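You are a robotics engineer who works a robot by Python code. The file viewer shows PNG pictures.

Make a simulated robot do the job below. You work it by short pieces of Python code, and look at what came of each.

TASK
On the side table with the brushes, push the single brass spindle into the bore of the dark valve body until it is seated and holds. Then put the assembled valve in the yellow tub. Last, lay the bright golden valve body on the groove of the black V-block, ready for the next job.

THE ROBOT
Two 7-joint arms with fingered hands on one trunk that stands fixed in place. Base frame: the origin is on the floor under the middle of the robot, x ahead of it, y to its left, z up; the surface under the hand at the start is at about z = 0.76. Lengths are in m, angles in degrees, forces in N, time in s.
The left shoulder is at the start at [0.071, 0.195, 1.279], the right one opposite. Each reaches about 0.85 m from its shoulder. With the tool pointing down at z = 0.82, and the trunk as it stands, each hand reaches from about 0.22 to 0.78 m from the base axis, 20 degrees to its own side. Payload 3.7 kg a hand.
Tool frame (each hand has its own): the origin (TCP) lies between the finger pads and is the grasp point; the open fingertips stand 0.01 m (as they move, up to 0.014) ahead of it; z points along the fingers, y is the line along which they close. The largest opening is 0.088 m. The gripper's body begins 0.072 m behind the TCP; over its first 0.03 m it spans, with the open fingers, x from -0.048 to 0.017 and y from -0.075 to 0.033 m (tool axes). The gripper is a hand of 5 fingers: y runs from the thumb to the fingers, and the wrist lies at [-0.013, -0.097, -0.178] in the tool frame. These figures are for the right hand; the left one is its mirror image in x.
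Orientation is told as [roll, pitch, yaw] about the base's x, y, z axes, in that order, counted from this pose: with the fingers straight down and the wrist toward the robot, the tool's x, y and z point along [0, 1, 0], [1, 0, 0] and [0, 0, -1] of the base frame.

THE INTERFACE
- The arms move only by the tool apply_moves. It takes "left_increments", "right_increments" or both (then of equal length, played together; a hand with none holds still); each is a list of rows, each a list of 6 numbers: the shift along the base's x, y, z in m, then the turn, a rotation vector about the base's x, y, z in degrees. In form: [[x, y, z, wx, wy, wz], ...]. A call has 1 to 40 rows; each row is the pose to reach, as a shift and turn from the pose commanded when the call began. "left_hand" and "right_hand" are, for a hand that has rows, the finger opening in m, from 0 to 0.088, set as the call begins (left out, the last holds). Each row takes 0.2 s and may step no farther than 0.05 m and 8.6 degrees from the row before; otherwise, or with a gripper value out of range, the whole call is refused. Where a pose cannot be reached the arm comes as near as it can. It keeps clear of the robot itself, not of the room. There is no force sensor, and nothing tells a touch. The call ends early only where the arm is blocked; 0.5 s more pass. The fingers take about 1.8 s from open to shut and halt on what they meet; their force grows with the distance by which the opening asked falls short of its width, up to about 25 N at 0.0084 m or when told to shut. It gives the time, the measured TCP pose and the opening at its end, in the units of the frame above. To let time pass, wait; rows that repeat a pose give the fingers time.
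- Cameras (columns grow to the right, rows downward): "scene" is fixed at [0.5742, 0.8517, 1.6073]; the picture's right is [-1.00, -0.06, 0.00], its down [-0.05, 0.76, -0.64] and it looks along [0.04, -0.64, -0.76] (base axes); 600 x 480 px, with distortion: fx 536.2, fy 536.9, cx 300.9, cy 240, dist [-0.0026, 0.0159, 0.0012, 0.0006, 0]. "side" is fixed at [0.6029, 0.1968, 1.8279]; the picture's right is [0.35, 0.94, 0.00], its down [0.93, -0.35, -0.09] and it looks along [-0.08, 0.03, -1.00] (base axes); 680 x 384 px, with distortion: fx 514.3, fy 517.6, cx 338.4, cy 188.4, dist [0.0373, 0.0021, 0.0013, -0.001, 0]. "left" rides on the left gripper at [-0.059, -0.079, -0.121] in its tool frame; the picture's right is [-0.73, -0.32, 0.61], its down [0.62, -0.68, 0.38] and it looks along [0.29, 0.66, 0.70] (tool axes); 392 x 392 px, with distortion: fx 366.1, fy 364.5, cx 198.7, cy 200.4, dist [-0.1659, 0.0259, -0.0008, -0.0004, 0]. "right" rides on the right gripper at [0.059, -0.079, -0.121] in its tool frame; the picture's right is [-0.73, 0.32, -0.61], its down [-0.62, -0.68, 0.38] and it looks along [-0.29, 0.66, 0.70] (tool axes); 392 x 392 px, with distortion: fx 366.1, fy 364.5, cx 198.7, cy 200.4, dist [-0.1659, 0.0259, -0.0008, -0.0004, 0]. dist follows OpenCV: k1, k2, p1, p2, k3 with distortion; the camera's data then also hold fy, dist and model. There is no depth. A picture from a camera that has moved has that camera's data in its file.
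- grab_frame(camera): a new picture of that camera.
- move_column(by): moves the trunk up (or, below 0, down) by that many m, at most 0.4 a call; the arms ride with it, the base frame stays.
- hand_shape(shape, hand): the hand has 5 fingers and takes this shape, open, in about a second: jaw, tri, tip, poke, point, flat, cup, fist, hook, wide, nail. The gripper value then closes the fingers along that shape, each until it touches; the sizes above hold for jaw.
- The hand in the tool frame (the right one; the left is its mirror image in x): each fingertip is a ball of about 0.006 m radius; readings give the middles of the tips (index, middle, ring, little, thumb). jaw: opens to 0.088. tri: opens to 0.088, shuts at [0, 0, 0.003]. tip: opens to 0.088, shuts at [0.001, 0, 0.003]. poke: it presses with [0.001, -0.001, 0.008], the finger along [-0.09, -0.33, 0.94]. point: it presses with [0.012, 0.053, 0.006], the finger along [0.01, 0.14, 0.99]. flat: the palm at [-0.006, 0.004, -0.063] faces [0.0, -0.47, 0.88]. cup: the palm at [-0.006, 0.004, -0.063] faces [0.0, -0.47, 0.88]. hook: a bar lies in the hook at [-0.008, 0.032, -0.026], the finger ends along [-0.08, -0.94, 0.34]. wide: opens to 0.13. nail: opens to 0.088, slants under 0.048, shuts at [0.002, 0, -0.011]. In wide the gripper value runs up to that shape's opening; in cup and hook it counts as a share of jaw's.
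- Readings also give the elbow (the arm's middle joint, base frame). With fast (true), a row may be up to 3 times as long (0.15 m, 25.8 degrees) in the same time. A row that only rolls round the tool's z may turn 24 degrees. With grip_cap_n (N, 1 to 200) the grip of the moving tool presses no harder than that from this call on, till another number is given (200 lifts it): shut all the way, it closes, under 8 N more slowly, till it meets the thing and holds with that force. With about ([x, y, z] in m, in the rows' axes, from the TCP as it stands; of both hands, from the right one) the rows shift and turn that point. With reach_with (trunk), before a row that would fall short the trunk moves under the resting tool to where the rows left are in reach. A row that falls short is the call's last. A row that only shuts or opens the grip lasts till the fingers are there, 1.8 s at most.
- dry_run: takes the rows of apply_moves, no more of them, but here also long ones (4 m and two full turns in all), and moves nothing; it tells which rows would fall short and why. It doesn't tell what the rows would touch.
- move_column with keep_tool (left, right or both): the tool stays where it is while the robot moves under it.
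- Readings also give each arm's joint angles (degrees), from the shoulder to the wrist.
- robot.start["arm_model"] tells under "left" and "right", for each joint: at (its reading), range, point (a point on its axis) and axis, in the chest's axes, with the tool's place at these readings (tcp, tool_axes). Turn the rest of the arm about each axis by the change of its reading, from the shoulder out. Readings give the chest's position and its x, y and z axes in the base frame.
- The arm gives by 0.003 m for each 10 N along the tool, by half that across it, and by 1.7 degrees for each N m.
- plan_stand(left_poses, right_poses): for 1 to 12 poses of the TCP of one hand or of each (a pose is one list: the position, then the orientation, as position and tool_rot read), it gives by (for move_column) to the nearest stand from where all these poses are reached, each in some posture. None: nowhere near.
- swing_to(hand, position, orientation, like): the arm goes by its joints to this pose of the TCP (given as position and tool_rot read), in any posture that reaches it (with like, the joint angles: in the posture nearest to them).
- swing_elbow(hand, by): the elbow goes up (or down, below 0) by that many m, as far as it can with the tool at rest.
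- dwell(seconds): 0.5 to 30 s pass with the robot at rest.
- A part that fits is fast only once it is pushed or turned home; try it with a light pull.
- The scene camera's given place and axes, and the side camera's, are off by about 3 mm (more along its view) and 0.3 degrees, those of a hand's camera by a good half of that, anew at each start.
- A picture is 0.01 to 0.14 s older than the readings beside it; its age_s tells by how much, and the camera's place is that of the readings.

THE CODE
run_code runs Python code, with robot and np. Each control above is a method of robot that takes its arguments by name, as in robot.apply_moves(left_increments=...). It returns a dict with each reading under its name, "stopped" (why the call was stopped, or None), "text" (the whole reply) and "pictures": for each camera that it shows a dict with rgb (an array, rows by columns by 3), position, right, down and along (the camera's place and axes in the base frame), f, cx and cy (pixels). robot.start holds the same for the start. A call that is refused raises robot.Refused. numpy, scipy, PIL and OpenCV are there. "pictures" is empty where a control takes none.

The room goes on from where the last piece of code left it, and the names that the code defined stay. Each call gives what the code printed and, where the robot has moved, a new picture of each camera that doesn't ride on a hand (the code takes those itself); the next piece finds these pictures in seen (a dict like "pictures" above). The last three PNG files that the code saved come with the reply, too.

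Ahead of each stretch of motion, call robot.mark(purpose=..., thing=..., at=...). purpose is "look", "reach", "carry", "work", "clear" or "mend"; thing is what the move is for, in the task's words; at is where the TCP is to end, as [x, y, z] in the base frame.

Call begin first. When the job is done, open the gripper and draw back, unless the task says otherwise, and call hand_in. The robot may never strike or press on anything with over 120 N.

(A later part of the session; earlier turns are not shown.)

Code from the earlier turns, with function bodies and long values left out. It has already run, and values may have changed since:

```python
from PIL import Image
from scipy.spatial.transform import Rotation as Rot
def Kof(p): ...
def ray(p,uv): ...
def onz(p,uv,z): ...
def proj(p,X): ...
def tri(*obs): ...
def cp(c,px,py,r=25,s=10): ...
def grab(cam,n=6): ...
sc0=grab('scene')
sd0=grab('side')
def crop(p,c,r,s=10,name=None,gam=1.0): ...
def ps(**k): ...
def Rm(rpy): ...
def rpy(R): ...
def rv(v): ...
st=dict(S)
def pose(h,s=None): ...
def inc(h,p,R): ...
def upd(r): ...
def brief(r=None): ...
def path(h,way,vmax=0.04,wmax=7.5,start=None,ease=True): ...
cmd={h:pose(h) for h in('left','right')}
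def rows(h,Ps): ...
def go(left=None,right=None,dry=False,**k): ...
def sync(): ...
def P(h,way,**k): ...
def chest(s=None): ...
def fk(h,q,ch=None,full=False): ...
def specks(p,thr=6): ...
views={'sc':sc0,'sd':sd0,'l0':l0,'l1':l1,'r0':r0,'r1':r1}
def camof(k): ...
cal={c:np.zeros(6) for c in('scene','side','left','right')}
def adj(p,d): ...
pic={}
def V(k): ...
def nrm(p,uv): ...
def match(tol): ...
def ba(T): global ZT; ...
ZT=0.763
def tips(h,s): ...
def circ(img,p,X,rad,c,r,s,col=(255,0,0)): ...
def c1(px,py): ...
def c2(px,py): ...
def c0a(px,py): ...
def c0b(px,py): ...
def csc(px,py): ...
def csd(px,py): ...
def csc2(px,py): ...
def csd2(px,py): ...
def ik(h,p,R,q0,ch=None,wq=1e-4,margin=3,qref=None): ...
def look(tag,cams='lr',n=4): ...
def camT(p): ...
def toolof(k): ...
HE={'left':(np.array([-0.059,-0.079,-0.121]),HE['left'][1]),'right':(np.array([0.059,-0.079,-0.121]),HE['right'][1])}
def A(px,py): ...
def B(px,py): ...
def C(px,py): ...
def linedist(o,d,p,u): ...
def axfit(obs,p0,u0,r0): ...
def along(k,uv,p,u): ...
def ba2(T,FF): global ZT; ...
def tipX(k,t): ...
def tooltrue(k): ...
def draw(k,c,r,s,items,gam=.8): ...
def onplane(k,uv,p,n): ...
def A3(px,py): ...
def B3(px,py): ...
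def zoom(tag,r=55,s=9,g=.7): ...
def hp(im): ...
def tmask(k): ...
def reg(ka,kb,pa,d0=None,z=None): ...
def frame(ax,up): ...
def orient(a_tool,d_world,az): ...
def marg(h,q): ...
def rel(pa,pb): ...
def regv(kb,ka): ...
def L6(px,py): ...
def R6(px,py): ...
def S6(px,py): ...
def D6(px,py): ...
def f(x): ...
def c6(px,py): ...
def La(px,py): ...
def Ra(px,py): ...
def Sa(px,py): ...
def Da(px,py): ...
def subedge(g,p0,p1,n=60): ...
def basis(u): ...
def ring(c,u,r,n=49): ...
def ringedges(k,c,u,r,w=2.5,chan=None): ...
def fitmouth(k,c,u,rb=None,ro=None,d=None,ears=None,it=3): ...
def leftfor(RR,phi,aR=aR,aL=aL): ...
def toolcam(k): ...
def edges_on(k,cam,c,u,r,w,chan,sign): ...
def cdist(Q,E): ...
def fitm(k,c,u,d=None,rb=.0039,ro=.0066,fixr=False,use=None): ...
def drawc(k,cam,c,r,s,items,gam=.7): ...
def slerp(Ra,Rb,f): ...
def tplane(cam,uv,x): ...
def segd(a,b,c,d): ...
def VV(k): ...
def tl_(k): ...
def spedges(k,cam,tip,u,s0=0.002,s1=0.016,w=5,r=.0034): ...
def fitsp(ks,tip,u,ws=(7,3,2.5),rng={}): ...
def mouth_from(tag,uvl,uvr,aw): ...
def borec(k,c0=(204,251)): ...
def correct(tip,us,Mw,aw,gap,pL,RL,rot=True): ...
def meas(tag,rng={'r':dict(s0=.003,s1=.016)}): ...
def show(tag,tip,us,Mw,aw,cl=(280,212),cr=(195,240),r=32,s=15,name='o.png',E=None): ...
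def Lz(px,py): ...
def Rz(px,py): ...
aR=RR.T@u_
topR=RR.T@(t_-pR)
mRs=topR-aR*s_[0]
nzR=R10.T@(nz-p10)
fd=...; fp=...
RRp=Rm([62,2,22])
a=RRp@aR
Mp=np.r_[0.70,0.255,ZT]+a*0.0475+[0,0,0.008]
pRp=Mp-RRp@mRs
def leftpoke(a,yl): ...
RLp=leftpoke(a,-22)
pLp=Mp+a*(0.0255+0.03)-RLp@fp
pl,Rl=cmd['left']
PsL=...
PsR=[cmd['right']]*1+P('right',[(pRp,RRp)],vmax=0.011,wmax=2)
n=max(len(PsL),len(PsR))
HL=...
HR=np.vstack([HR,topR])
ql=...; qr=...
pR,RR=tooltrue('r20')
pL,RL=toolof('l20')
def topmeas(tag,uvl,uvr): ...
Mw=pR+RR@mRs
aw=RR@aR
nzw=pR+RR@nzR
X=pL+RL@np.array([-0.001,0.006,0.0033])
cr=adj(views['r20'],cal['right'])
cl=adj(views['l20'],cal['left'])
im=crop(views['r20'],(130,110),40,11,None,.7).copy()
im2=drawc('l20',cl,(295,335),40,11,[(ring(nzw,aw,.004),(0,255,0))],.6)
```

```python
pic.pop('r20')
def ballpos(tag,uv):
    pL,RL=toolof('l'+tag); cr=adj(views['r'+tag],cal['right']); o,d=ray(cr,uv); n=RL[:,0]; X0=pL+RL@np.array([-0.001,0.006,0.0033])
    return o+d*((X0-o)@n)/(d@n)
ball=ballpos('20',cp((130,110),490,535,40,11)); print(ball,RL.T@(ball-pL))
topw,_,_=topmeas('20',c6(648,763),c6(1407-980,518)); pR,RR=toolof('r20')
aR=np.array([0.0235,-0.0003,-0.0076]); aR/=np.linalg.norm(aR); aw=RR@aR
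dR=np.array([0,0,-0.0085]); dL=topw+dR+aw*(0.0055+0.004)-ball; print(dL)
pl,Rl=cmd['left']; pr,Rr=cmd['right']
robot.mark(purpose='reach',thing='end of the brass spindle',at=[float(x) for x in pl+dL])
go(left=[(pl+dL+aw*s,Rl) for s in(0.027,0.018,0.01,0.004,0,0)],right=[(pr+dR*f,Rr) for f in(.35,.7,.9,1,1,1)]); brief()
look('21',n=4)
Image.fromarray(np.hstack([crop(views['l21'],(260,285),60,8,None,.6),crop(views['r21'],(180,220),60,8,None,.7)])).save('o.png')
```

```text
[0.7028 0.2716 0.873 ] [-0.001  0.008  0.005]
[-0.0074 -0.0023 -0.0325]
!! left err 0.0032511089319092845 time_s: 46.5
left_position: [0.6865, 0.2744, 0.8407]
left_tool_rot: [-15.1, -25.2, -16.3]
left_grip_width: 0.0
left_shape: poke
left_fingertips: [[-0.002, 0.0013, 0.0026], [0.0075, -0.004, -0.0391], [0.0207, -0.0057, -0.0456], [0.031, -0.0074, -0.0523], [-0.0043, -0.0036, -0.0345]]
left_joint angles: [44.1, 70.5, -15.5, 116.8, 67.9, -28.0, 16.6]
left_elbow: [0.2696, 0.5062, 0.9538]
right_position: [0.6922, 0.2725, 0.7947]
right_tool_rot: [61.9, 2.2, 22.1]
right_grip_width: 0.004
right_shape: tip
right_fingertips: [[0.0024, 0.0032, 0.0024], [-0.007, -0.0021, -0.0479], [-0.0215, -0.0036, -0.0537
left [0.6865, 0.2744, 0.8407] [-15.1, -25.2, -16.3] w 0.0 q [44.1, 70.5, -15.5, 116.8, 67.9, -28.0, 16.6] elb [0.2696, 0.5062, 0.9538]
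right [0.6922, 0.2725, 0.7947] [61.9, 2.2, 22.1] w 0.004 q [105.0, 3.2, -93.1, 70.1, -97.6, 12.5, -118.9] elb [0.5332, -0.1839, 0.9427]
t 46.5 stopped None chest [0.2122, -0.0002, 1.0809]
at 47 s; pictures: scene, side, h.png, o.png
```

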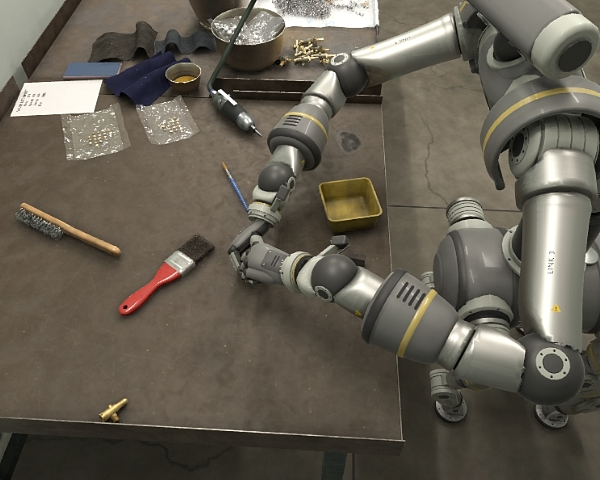

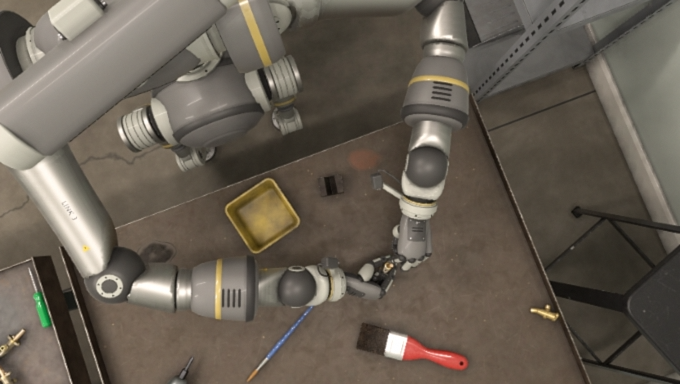

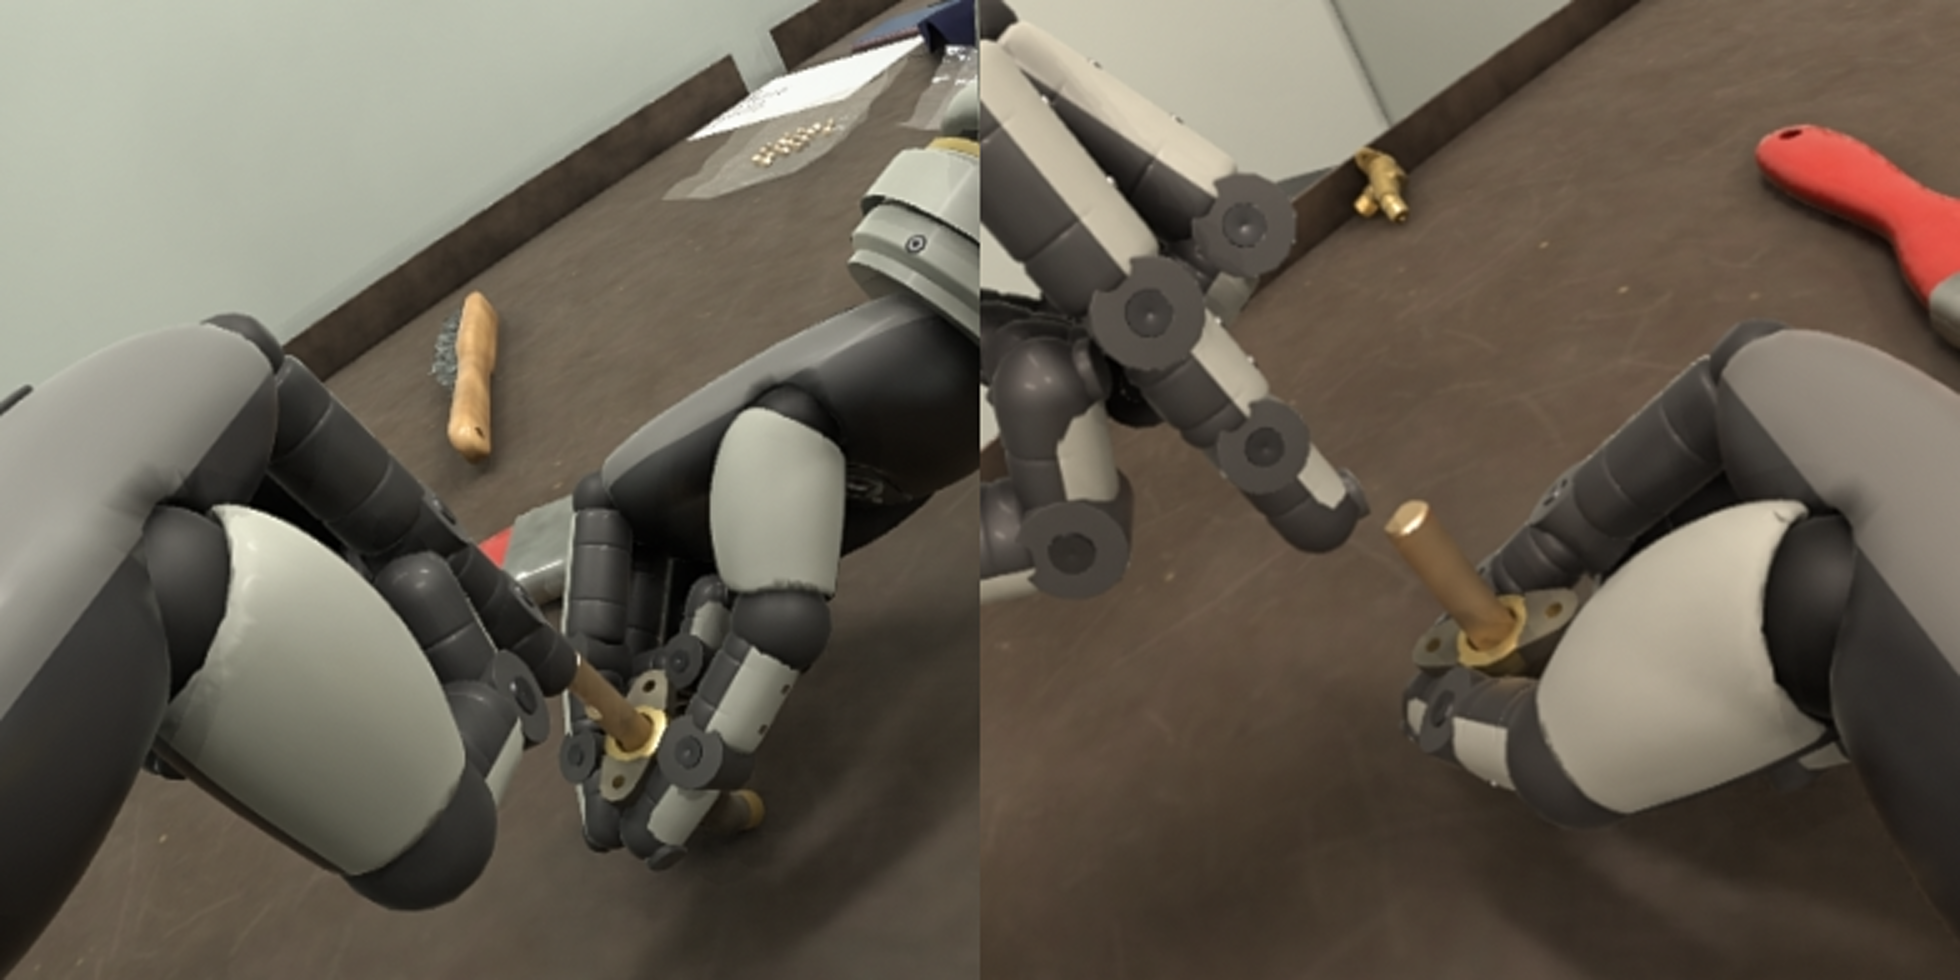

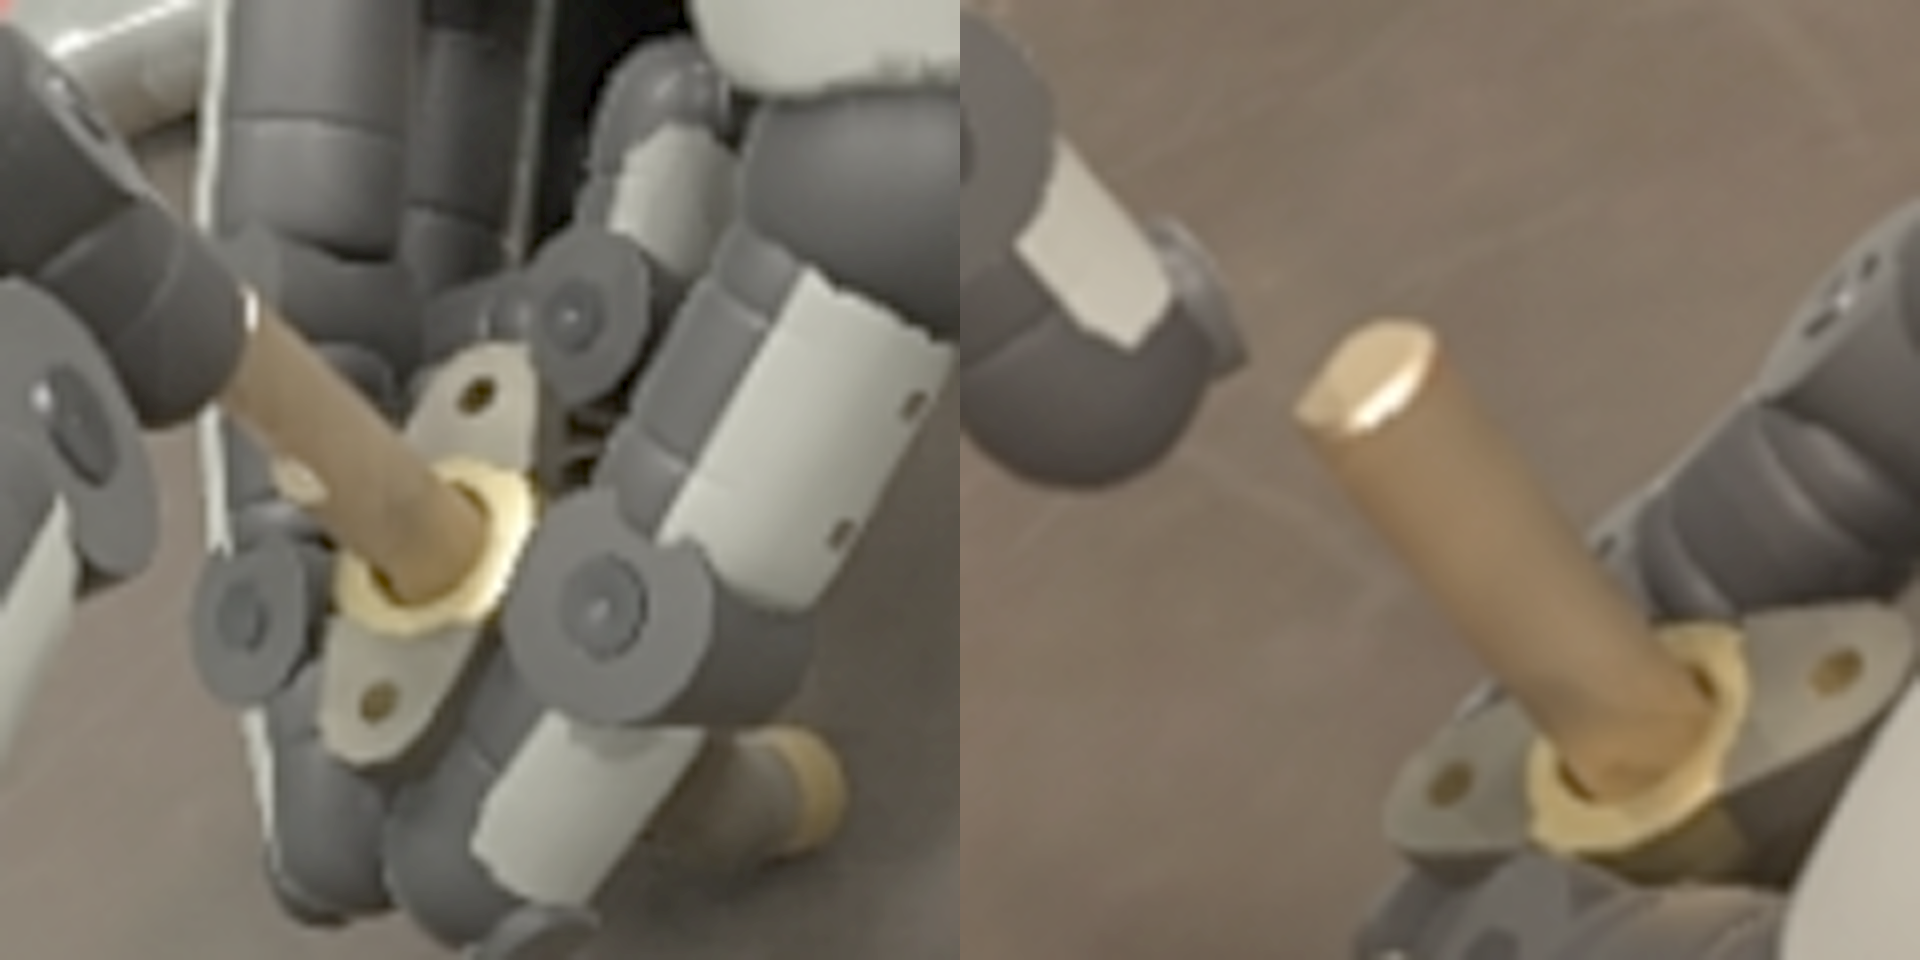

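```python
def Lp(px,py): return cp((260,285),px,py,60,8)
def Rp(px,py): return cp((180,220),px-960,py,60,8)
def both(tag,uvl,uvr): return tri((adj(views['l'+tag],cal['left']),uvl),(adj(views['r'+tag],cal['right']),uvr))
ball,e=both('21',Lp(153,337),Rp(1081,363)); pL,RL=toolof('l21'); pR,RR=toolof('r21'); print(ball,e,RL.T@(ball-pL))
mo,e=both('21',Lp(433,546),Rp(1637,738)); print(mo,e,RR.T@(mo-pR))
aw=RR@aR; topw=mo+RR@np.array([0.0235,-0.0003,-0.0076]); print(proj(adj(views['r21'],cal['right']),topw),Rp(1367,375))
d=ball-topw; print('height',d@aw,'lateral',d-aw*(d@aw))
dL=-(d-aw*(d@aw))+aw*max(0,0.008-d@aw)
pl,Rl=cmd['left']
go(left=[(pl+dL*f+aw*s,Rl) for f,s in((.3,.001),(.75,.001),(1,0),(1,0))]); brief(); print(st['left_fingertips'])
look('22',n=4)
def zp(tag,name='o.png'): Image.fromarray(np.hstack([crop(views['l'+tag],(250,280),50,10,None,.6),crop(views['r'+tag],(185,222),50,10,None,.7)])).save(name)
zp('22')
```

```text
[0.6876 0.272  0.8392] [0.0003, 0.0003] [-0.0019  0.0007  0.0039]
[0.6976 0.2636 0.8065] [0.0002, 0.0002] [ 0.0057  0.0004 -0.0152]
[[169.7428 207.9483]] (170.4375, 206.4375)
height 0.009409594147137367 lateral [-0.0086  0.0025 -0.0008]
left [0.6949, 0.2711, 0.8428] [-15.0, -25.1, -16.3] w 0.0 q [47.1, 68.5, -17.0, 115.6, 67.8, -29.9, 15.7] elb [0.2757, 0.5009, 0.9452]
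right [0.6922, 0.2725, 0.7946] [61.9, 2.2, 22.1] w 0.004 q [105.0, 3.2, -93.1, 70.1, -97.6, 12.5, -118.9] elb [0.5332, -0.1839, 0.9427]
t 47.4 stopped None chest [0.2122, -0.0002, 1.0809]
[[-0.002, 0.0013, 0.0026], [0.0075, -0.004, -0.0391], [0.0207, -0.0057, -0.0456], [0.031, -0.0074, -0.0523], [-0.0043, -0.0036, -0.0345]]
at 47 s; pictures: scene, side, h.png, o.png
```

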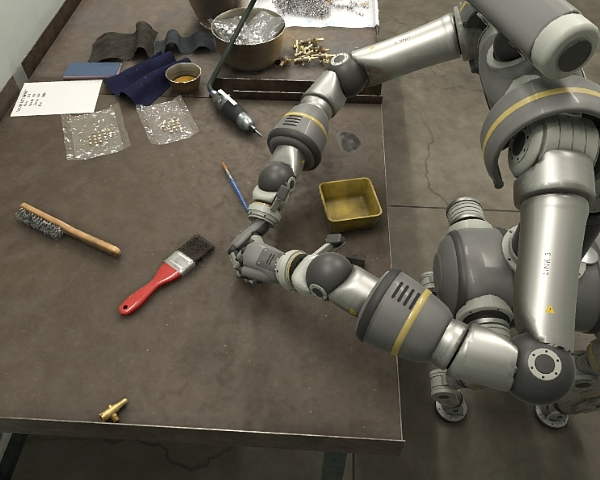

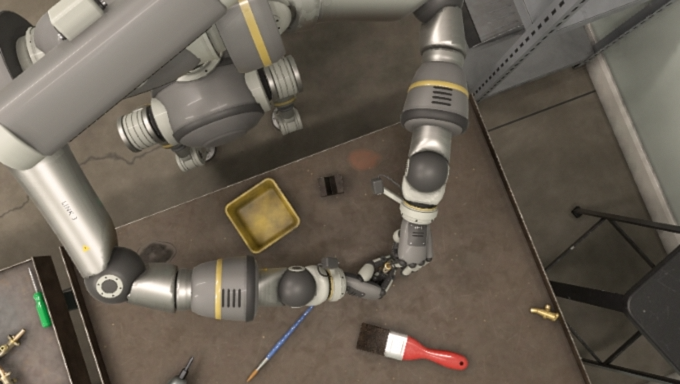

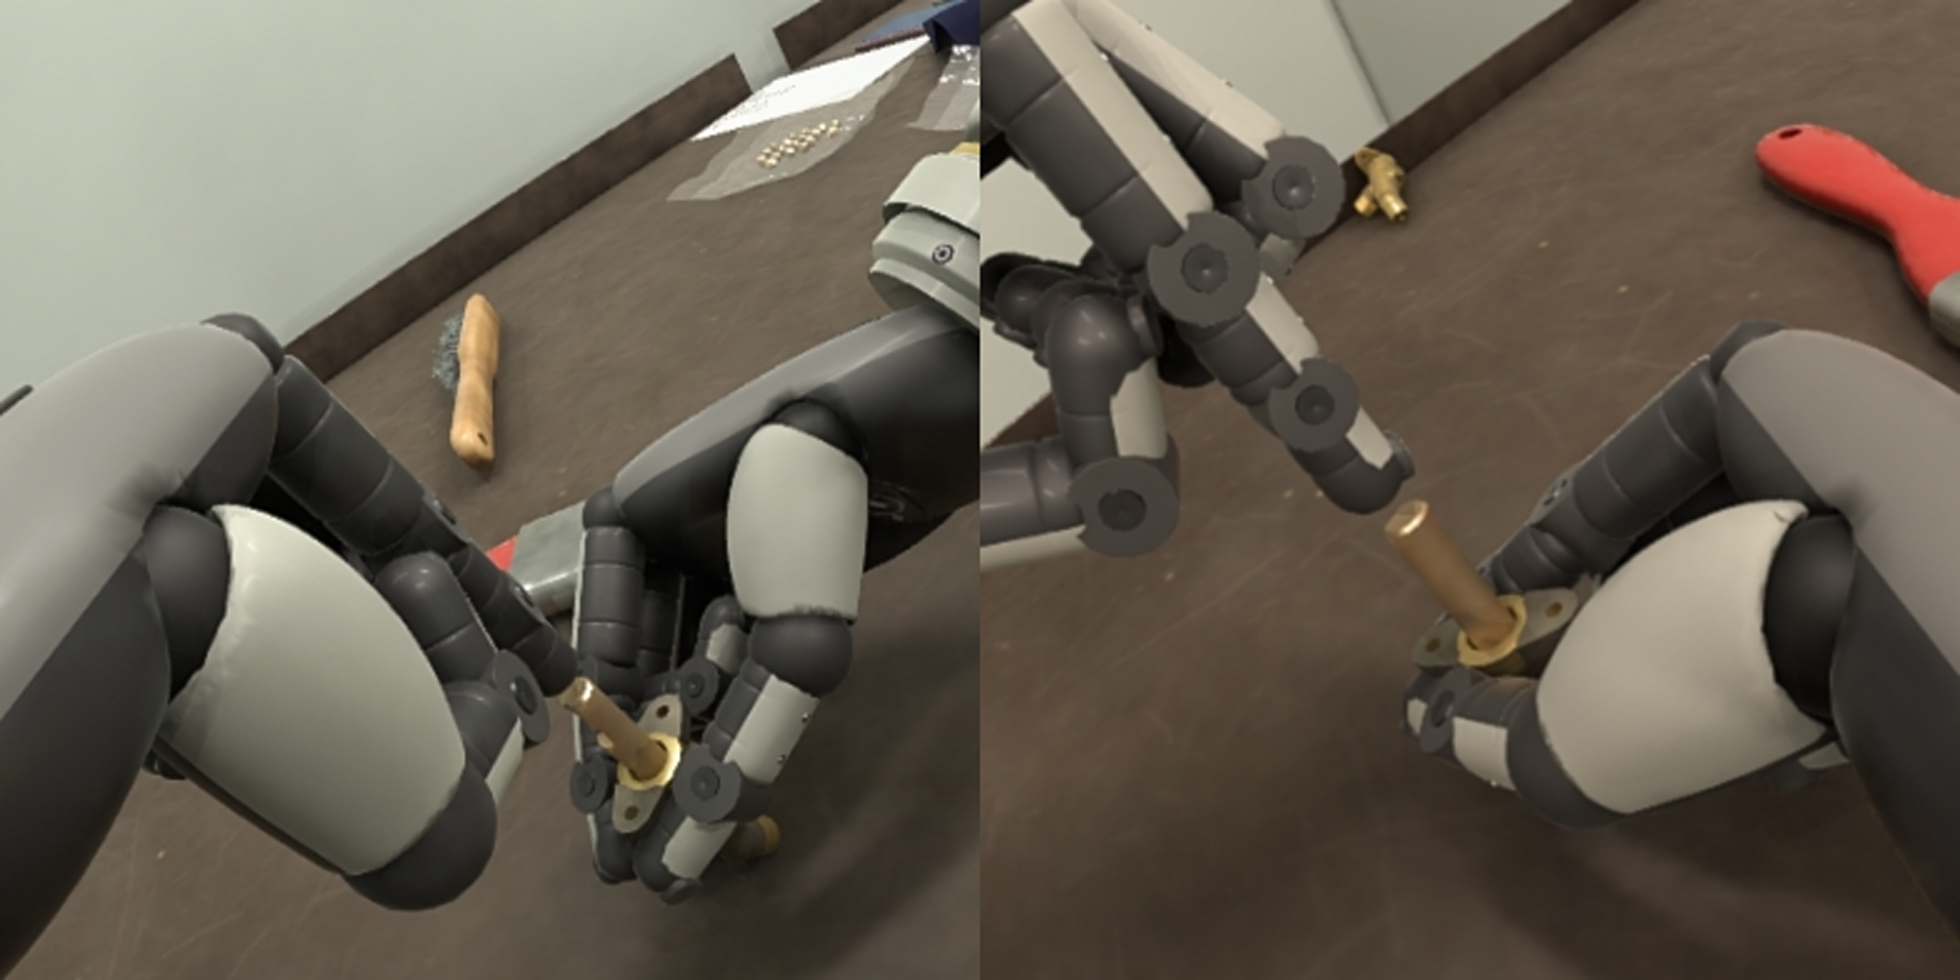

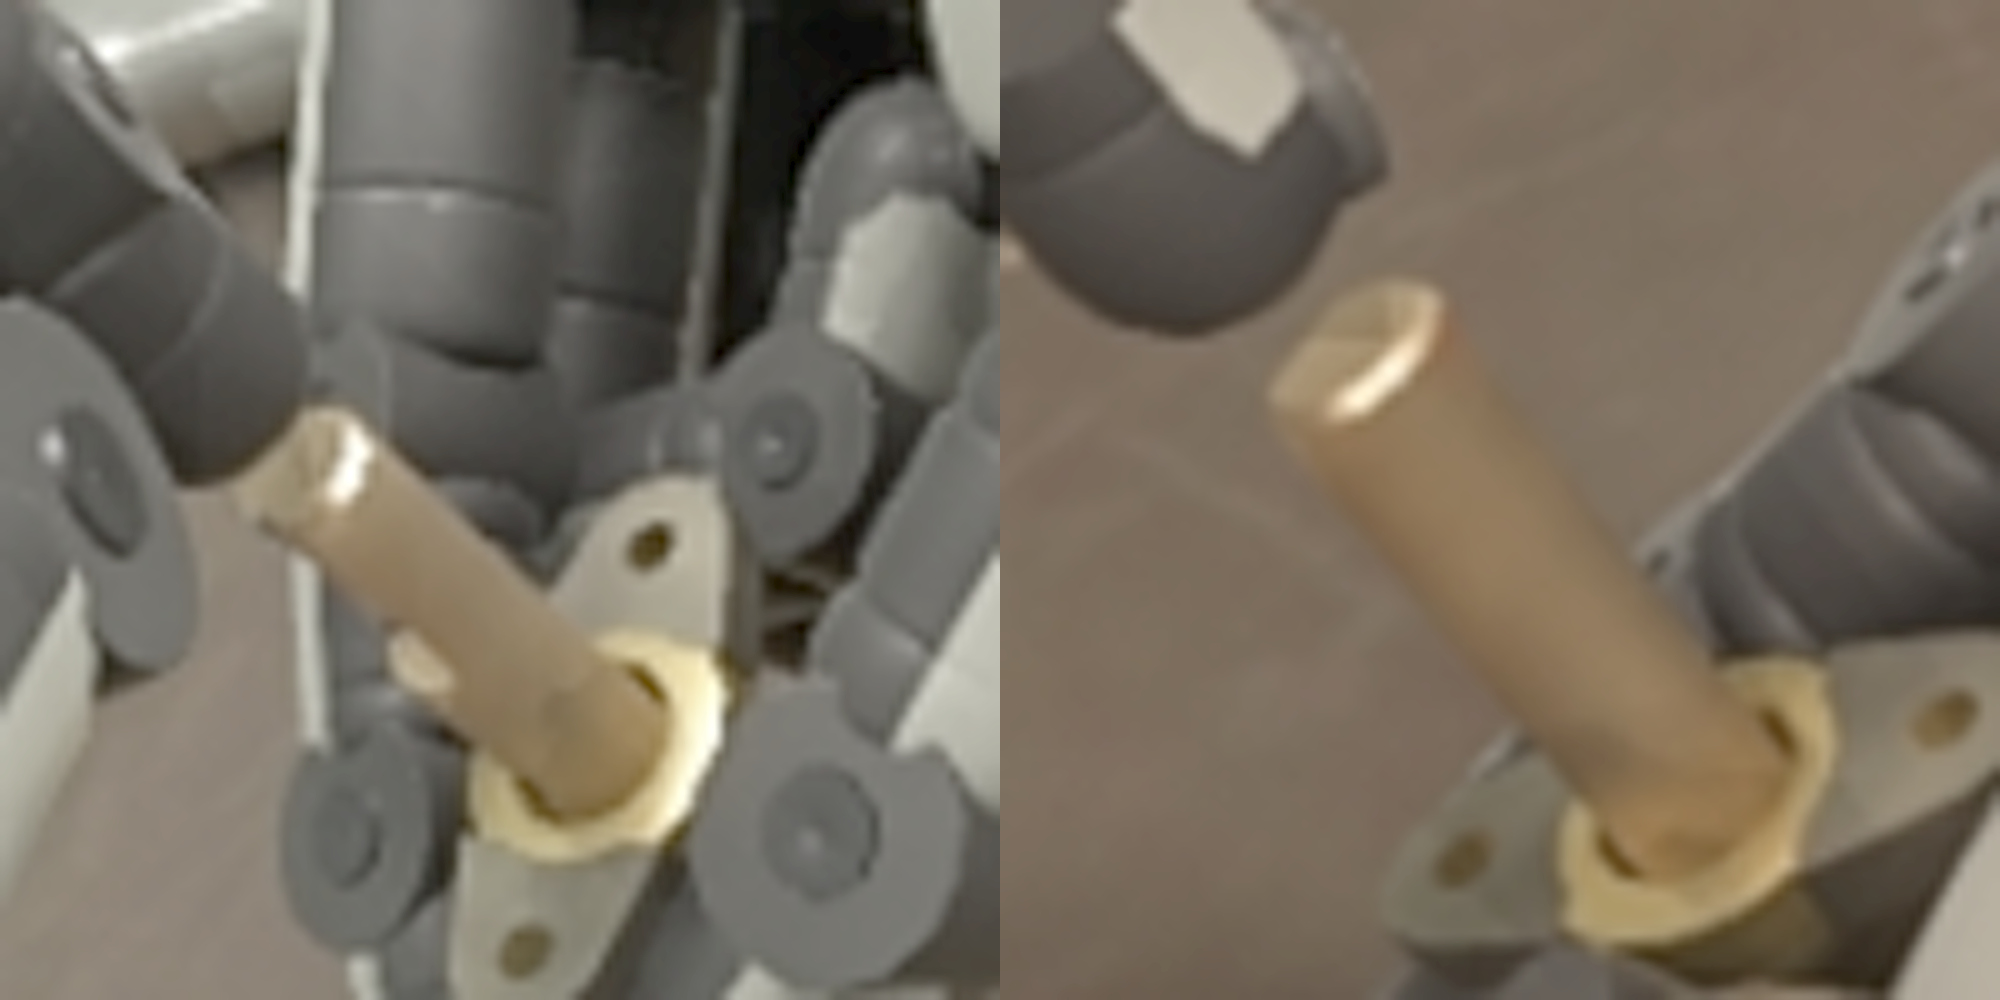

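```python
def Lq(px,py): return cp((250,280),px,py,50,10)
def Rq(px,py): return cp((185,222),px-1000,py,50,10)
ball,e=both('22',Lq(193,368),Rq(1183,165)); topw,e2=both('22',Lq(308,470),Rq(1357,350)); mo,e3=both('22',Lq(596,742),Rq(1696,802))
aw=(topw-mo)/np.linalg.norm(topw-mo); d=ball-topw; lat=d-aw*(d@aw); print(e,e2,e3,aw,np.linalg.norm(topw-mo),'h',d@aw,'lat',lat)
pl,Rl=cmd['left']; p0=pl-lat*0.9; gap=d@aw-0.0055
robot.mark(purpose='work',thing='brass spindle, pressed home into the dark valve body',at=[float(x) for x in p0-aw*(gap+0.015)])
go(left=[(p0-aw*s,Rl) for s in(gap*.4,gap*.8,gap+.001,gap+.003,gap+.005,gap+.0065,gap+.008)]); brief(); print(st['left_fingertips'],st['right_fingertips'])
look('23',n=4); zp('23')
```

```text
[0.0009, 0.0009] [0.0005, 0.0005] [0.0002, 0.0002] [-0.0242  0.174   0.9845] 0.024694815807031784 h 0.009624915084165237 lat [-0.0011  0.0002 -0.0001]
!! left err 0.003917219421549668 time_s: 49.2
left_position: [0.6974, 0.2698, 0.8366]
left_tool_rot: [-14.9, -25.6, -16.2]
left_grip_width: 0.0
left_shape: poke
left_fingertips: [[-0.0015, 0.0001, 0.0025], [0.0075, -0.004, -0.0391], [0.0207, -0.0057, -0.0456], [0.031, -0.0074, -0.0523], [-0.0043, -0.0036, -0.0345]]
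left_joint angles: [47.3, 67.3, -17.6, 114.8, 66.9, -29.6, 15.2]
left_elbow: [0.2787, 0.5012, 0.9386]
right_position: [0.6917, 0.2729, 0.7943]
right_tool_rot: [61.9, 2.2, 22.1]
right_grip_width: 0.0019
right_shape: tip
right_fingertips: [[0.0022, 0.0031, 0.003], [-0.007, -0.0021, -0.0479], [-0.0215, -0.0036, -0.053
left [0.6974, 0.2698, 0.8366] [-14.9, -25.6, -16.2] w 0.0 q [47.3, 67.3, -17.6, 114.8, 66.9, -29.6, 15.2] elb [0.2787, 0.5012, 0.9386]
right [0.6917, 0.2729, 0.7943] [61.9, 2.2, 22.1] w 0.0019 q [104.9, 3.2, -93.2, 70.0, -97.4, 12.5, -119.1] elb [0.5329, -0.1852, 0.942]
t 49.2 stopped None chest [0.2107, 0.0007, 1.0803]
[[-0.0015, 0.0001, 0.0025], [0.0075, -0.004, -0.0391], [0.0207, -0.0057, -0.0456], [0.031, -0.0074, -0.0523], [-0.0043, -0.0036, -0.0345]] [[0.0022, 0.0031, 0.003], [-0.007, -0.0021, -0.0479], [-0.0215, -0.0036, -0.0537], [-0.0314, -0.004, -0.0584], [-0.0001, -0.0062, 0.0018]]
at 49 s; pictures: scene, side, h.png, o.png
```

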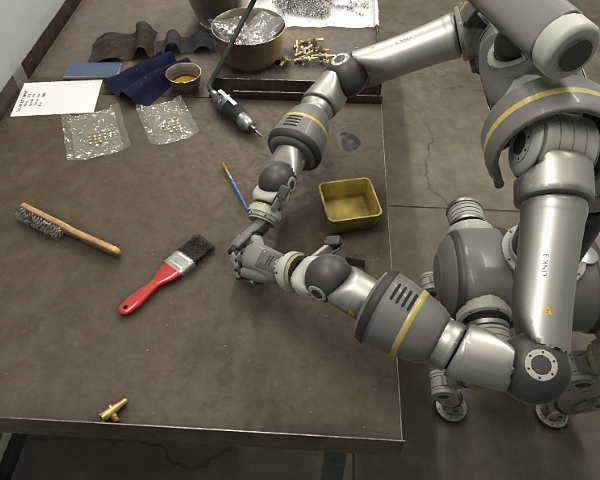

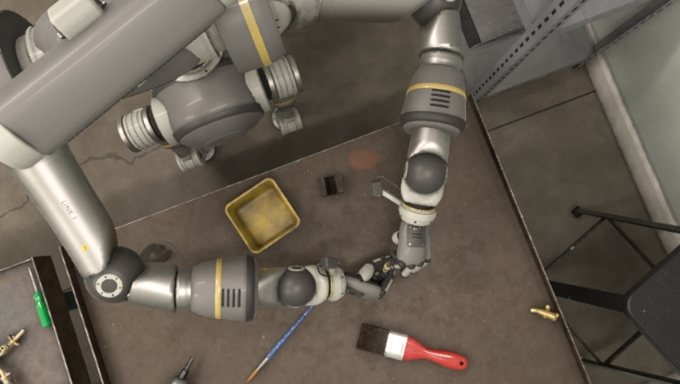

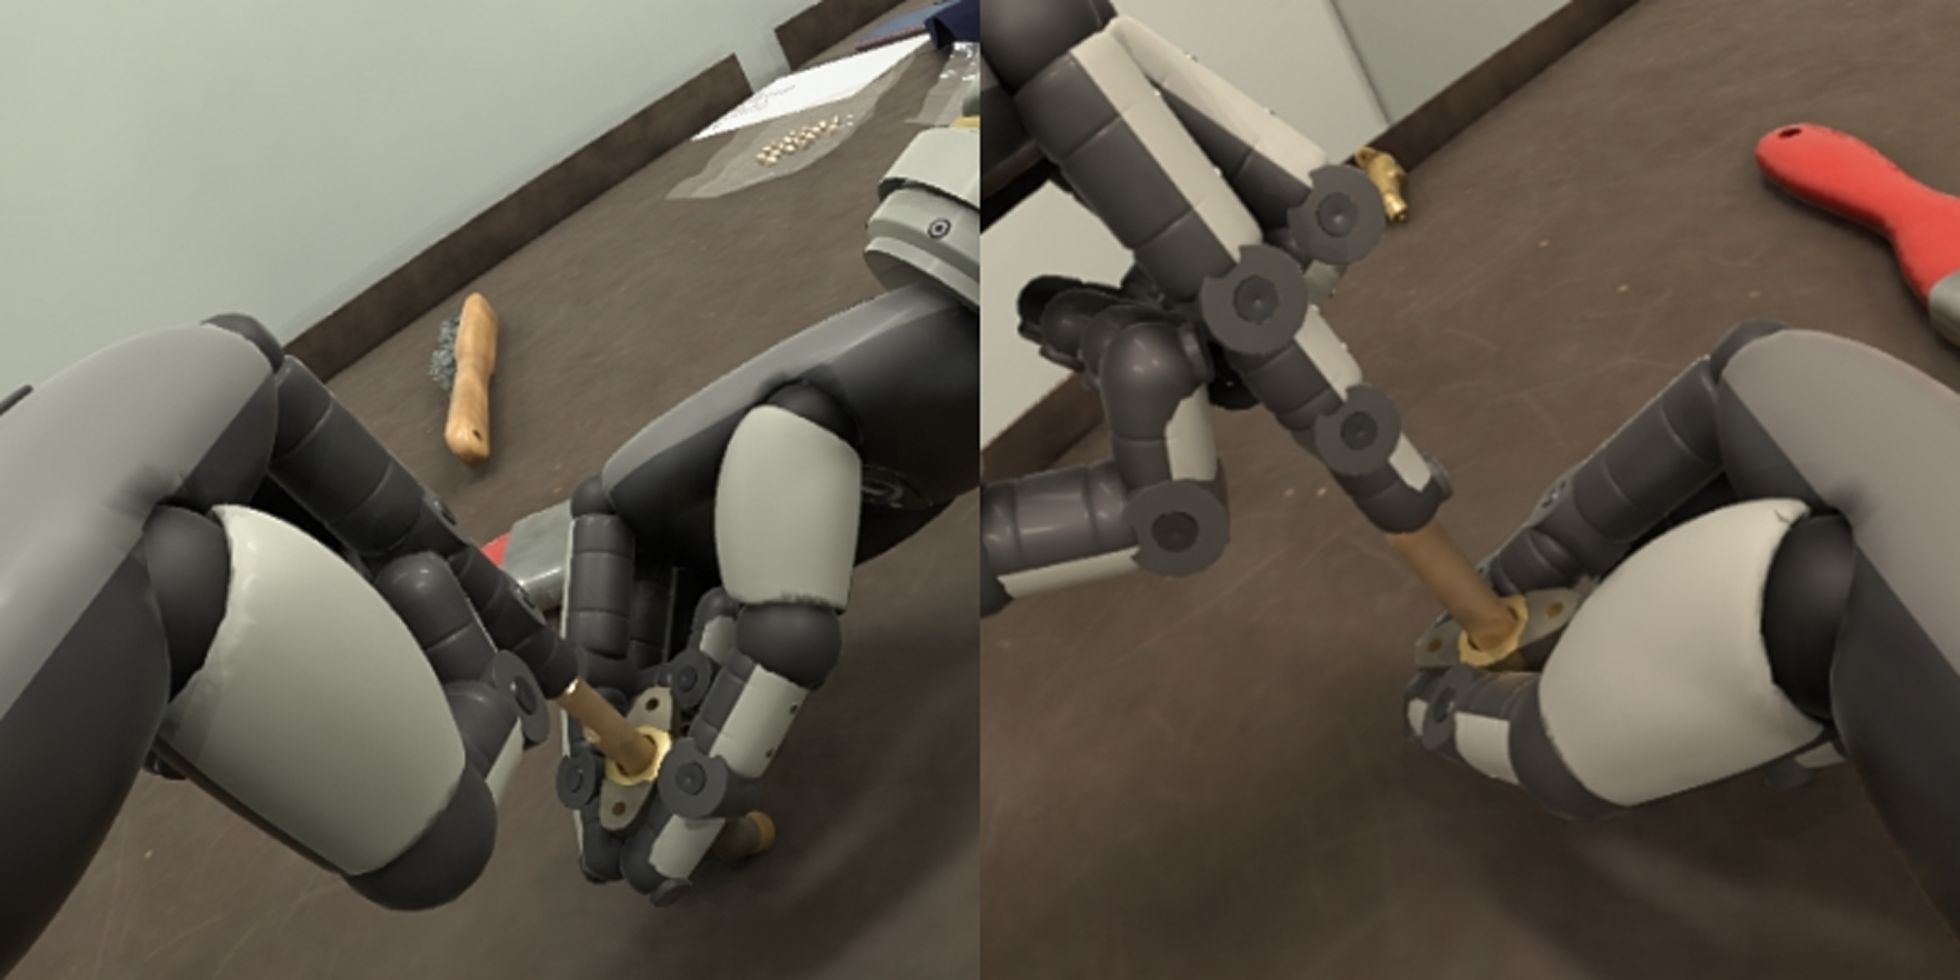

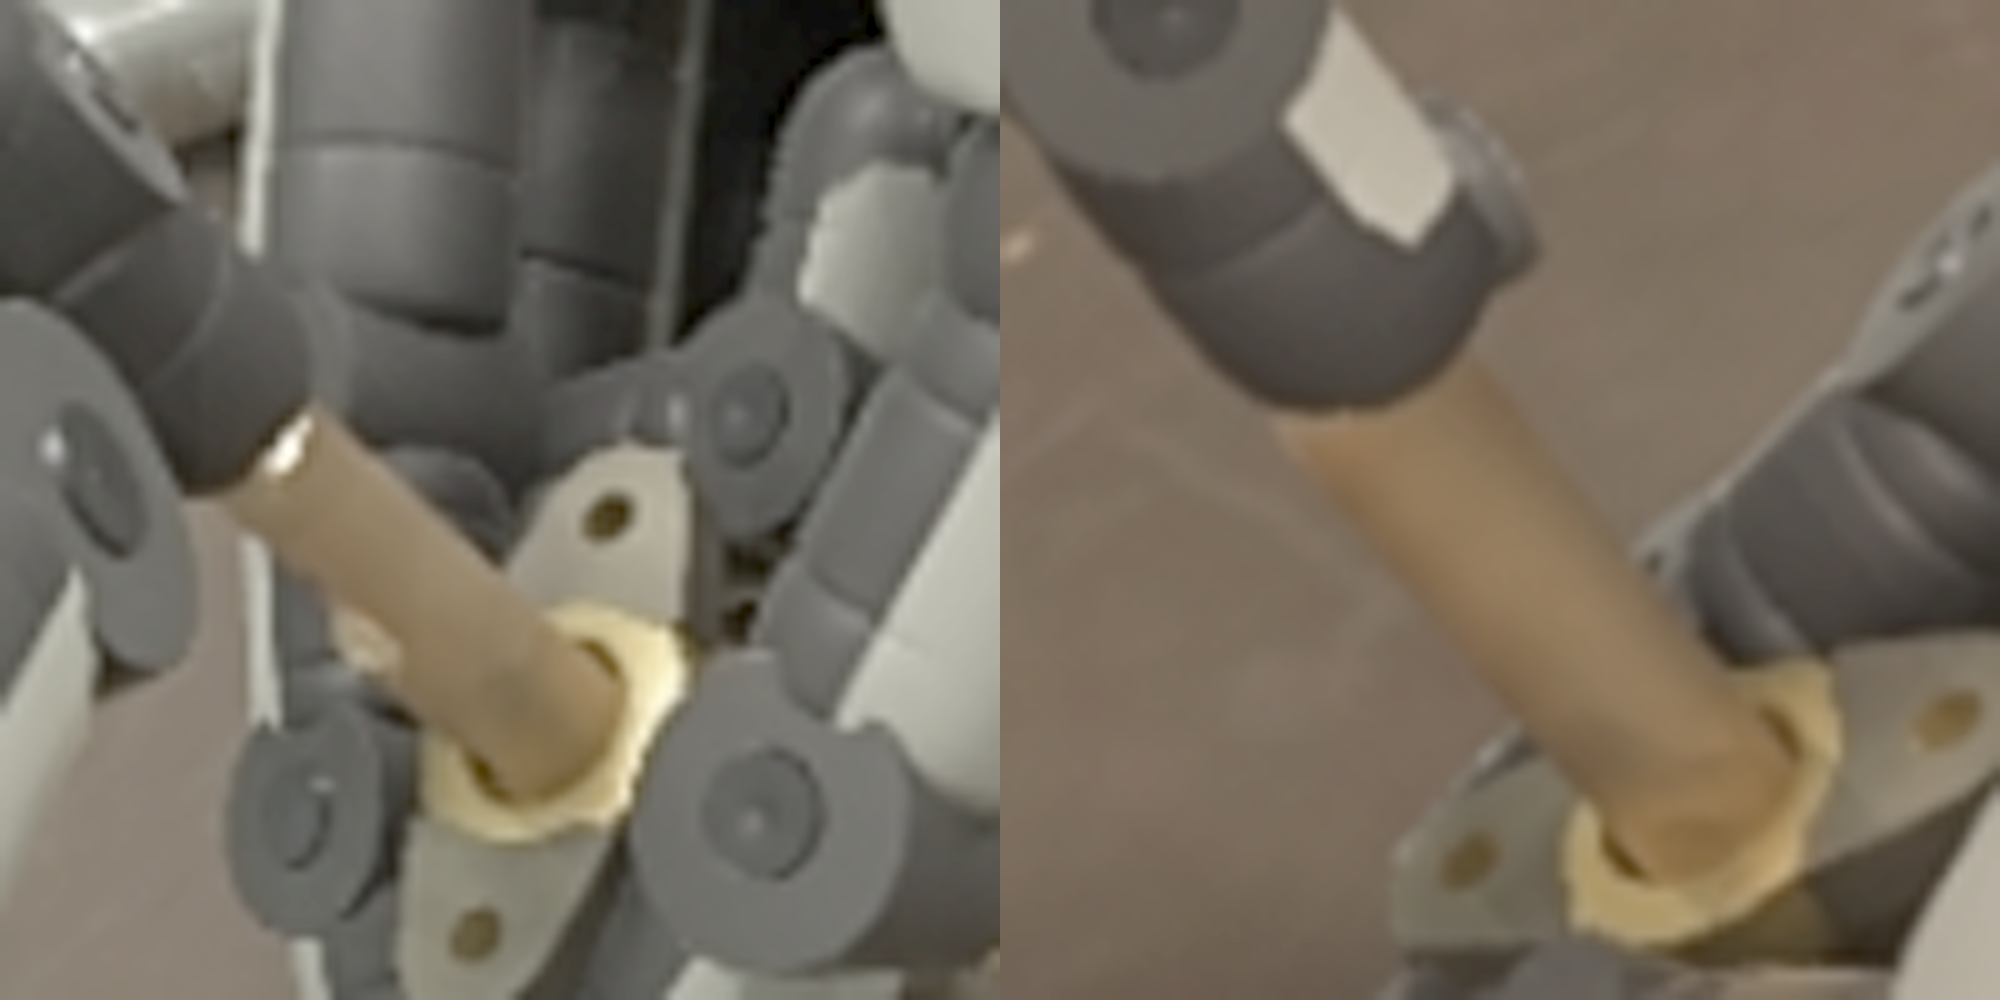

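```python
mo3,e3=both('23',Lq(550,719),Rq(1700,807)); t3,e2=both('23',Lq(262,462),Rq(1362,365)); b3,e=both('23',Lq(195,372),Rq(1333,252))
print(mo3,e3,t3,e2,np.linalg.norm(t3-mo3),'ball',b3,e,(b3-mo3)@aw,(ball-mo)@aw,'mouth moved',mo3-mo)
print(toolof('l22')[0],toolof('l23')[0],cmd['left'][0],p0)
Image.fromarray(np.hstack([crop(sc0,(312,54),30,16,None,.9),crop(sd0,(20,358),30,16,None,.9)])).save('o.png')
```

```text
[0.6971 0.2626 0.8063] [0.0003, 0.0003] [0.6963 0.2673 0.8294] [0.0004, 0.0004] 0.023643622630912638 ball [0.6977 0.2672 0.8342] [0.0003, 0.0003] 0.028262815634334644 0.034319730891197026 mouth moved [-0.0003 -0.0008 -0.0001]
[0.6941 0.2728 0.8422] [0.6963 0.2707 0.8372] [0.6962 0.2696 0.8329] [0.696  0.2717 0.8448]
at 49 s; pictures: o.png
```

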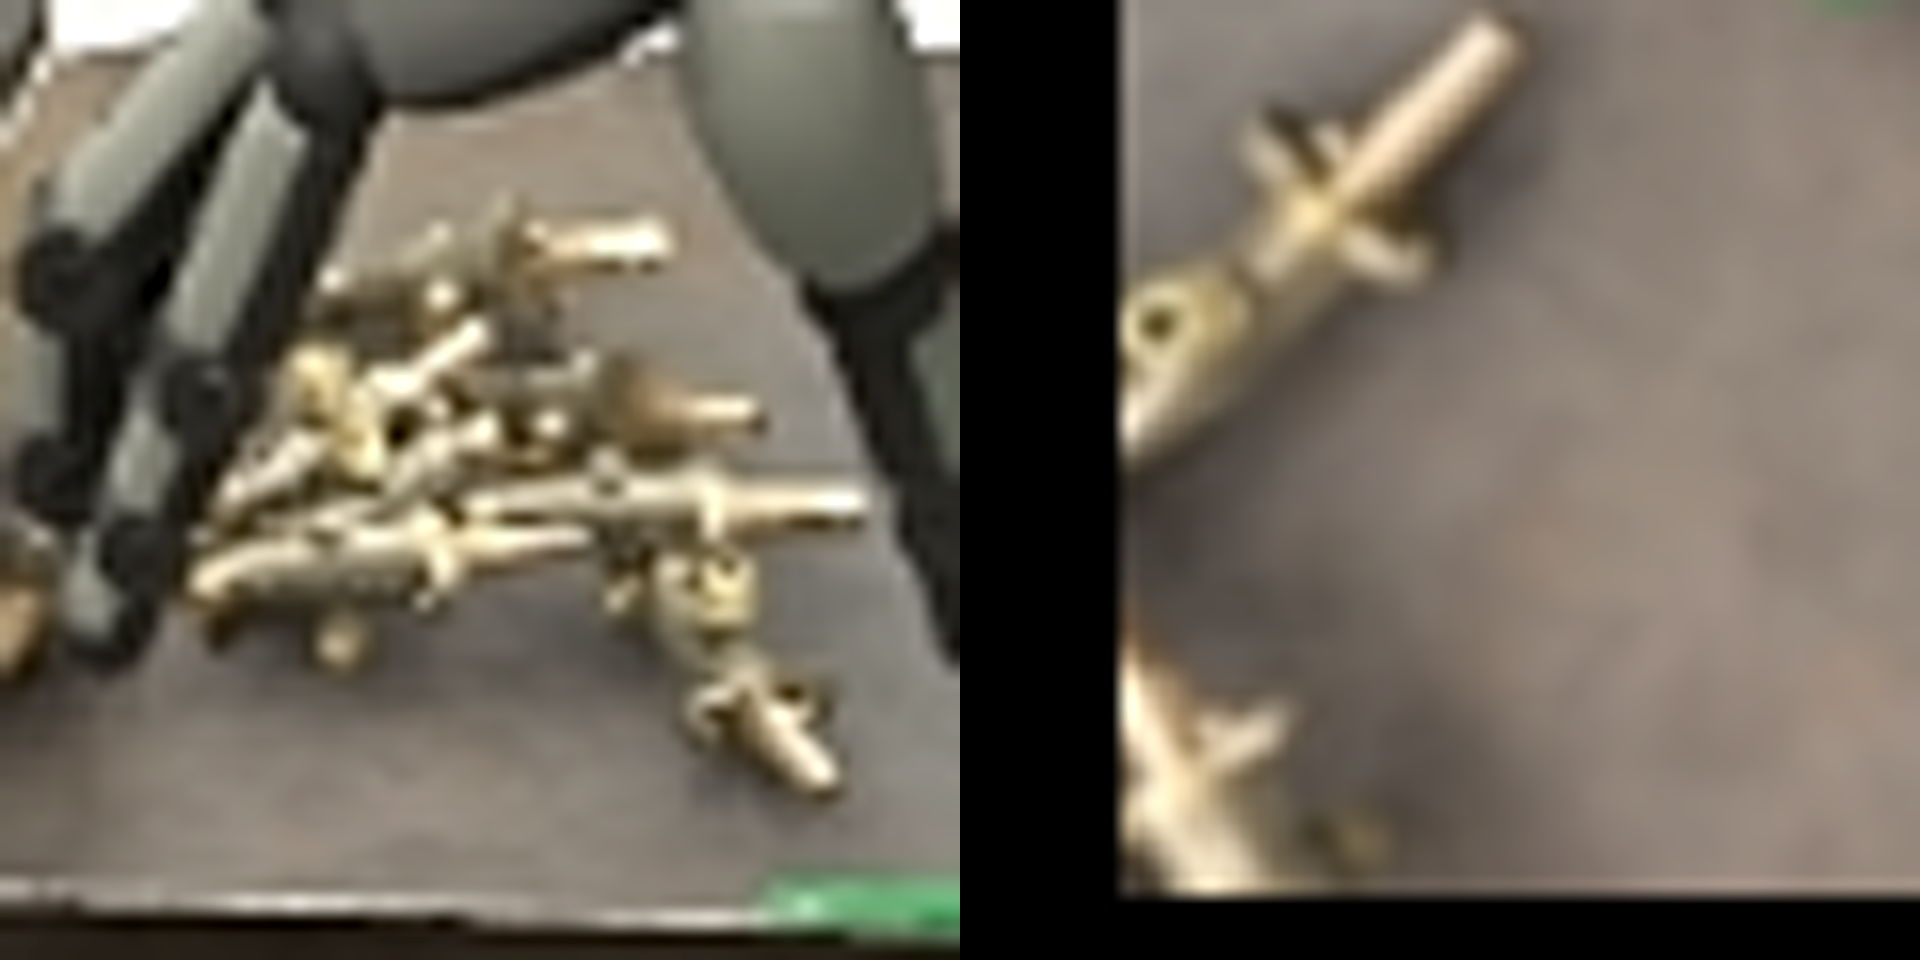

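```python
pl,Rl=cmd['left']; d=b3-t3; lat=d-aw*(d@aw); print(lat)
go(left=[(pl-lat*f-aw*s,Rl) for f,s in((.5,.001),(1,.0025),(1,.004),(1,.004))]); cmd['left']=(pl-lat-aw*.004,Rl)
brief(); print(st['left_fingertips'],st['right_fingertips'])
look('24',n=4); zp('24'); print(toolof('l24')[0],cmd['left'][0])
```

```text
[ 0.0015 -0.0009  0.0002]
!! left err 0.006786372217647335 time_s: 50.5
left_position: [0.6948, 0.2703, 0.8355]
left_tool_rot: [-15.0, -25.7, -16.4]
left_grip_width: 0.0
left_shape: poke
left_fingertips: [[-0.0019, -0.0011, 0.0027], [0.0075, -0.004, -0.0391], [0.0207, -0.0057, -0.0456], [0.031, -0.0074, -0.0523], [-0.0053, -0.0027, -0.0343]]
left_joint angles: [46.6, 67.5, -17.3, 115.0, 66.7, -28.9, 15.3]
left_elbow: [0.2778, 0.5006, 0.9413]
right_position: [0.6916, 0.2741, 0.7948]
right_tool_rot: [61.9, 2.2, 22.1]
right_grip_width: 0.0019
right_shape: tip
right_fingertips: [[0.0026, 0.0017, 0.0031], [-0.0071, -0.0023, -0.0494], [-0.0206, -0.0034, -0.
left [0.6948, 0.2703, 0.8355] [-15.0, -25.7, -16.4] w 0.0 q [46.6, 67.5, -17.3, 115.0, 66.7, -28.9, 15.3] elb [0.2778, 0.5006, 0.9413]
right [0.6916, 0.2741, 0.7948] [61.9, 2.2, 22.1] w 0.0019 q [104.8, 3.1, -93.2, 70.0, -97.6, 12.4, -119.0] elb [0.5329, -0.1852, 0.942]
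t 50.5 stopped None chest [0.21, -0.0004, 1.0809]
[[-0.0019, -0.0011, 0.0027], [0.0075, -0.004, -0.0391], [0.0207, -0.0057, -0.0456], [0.031, -0.0074, -0.0523], [-0.0053, -0.0027, -0.0343]] [[0.0026, 0.0017, 0.0031], [-0.0071, -0.0023, -0.0494], [-0.0206, -0.0034, -0.0553], [-0.031, -0.0035, -0.0591], [-0.0005, -0.0059, 0.0019]]
[0.6954 0.2709 0.8359] [0.6949 0.2698 0.8287]
at 50 s; pictures: scene, side, h.png, o.png
```

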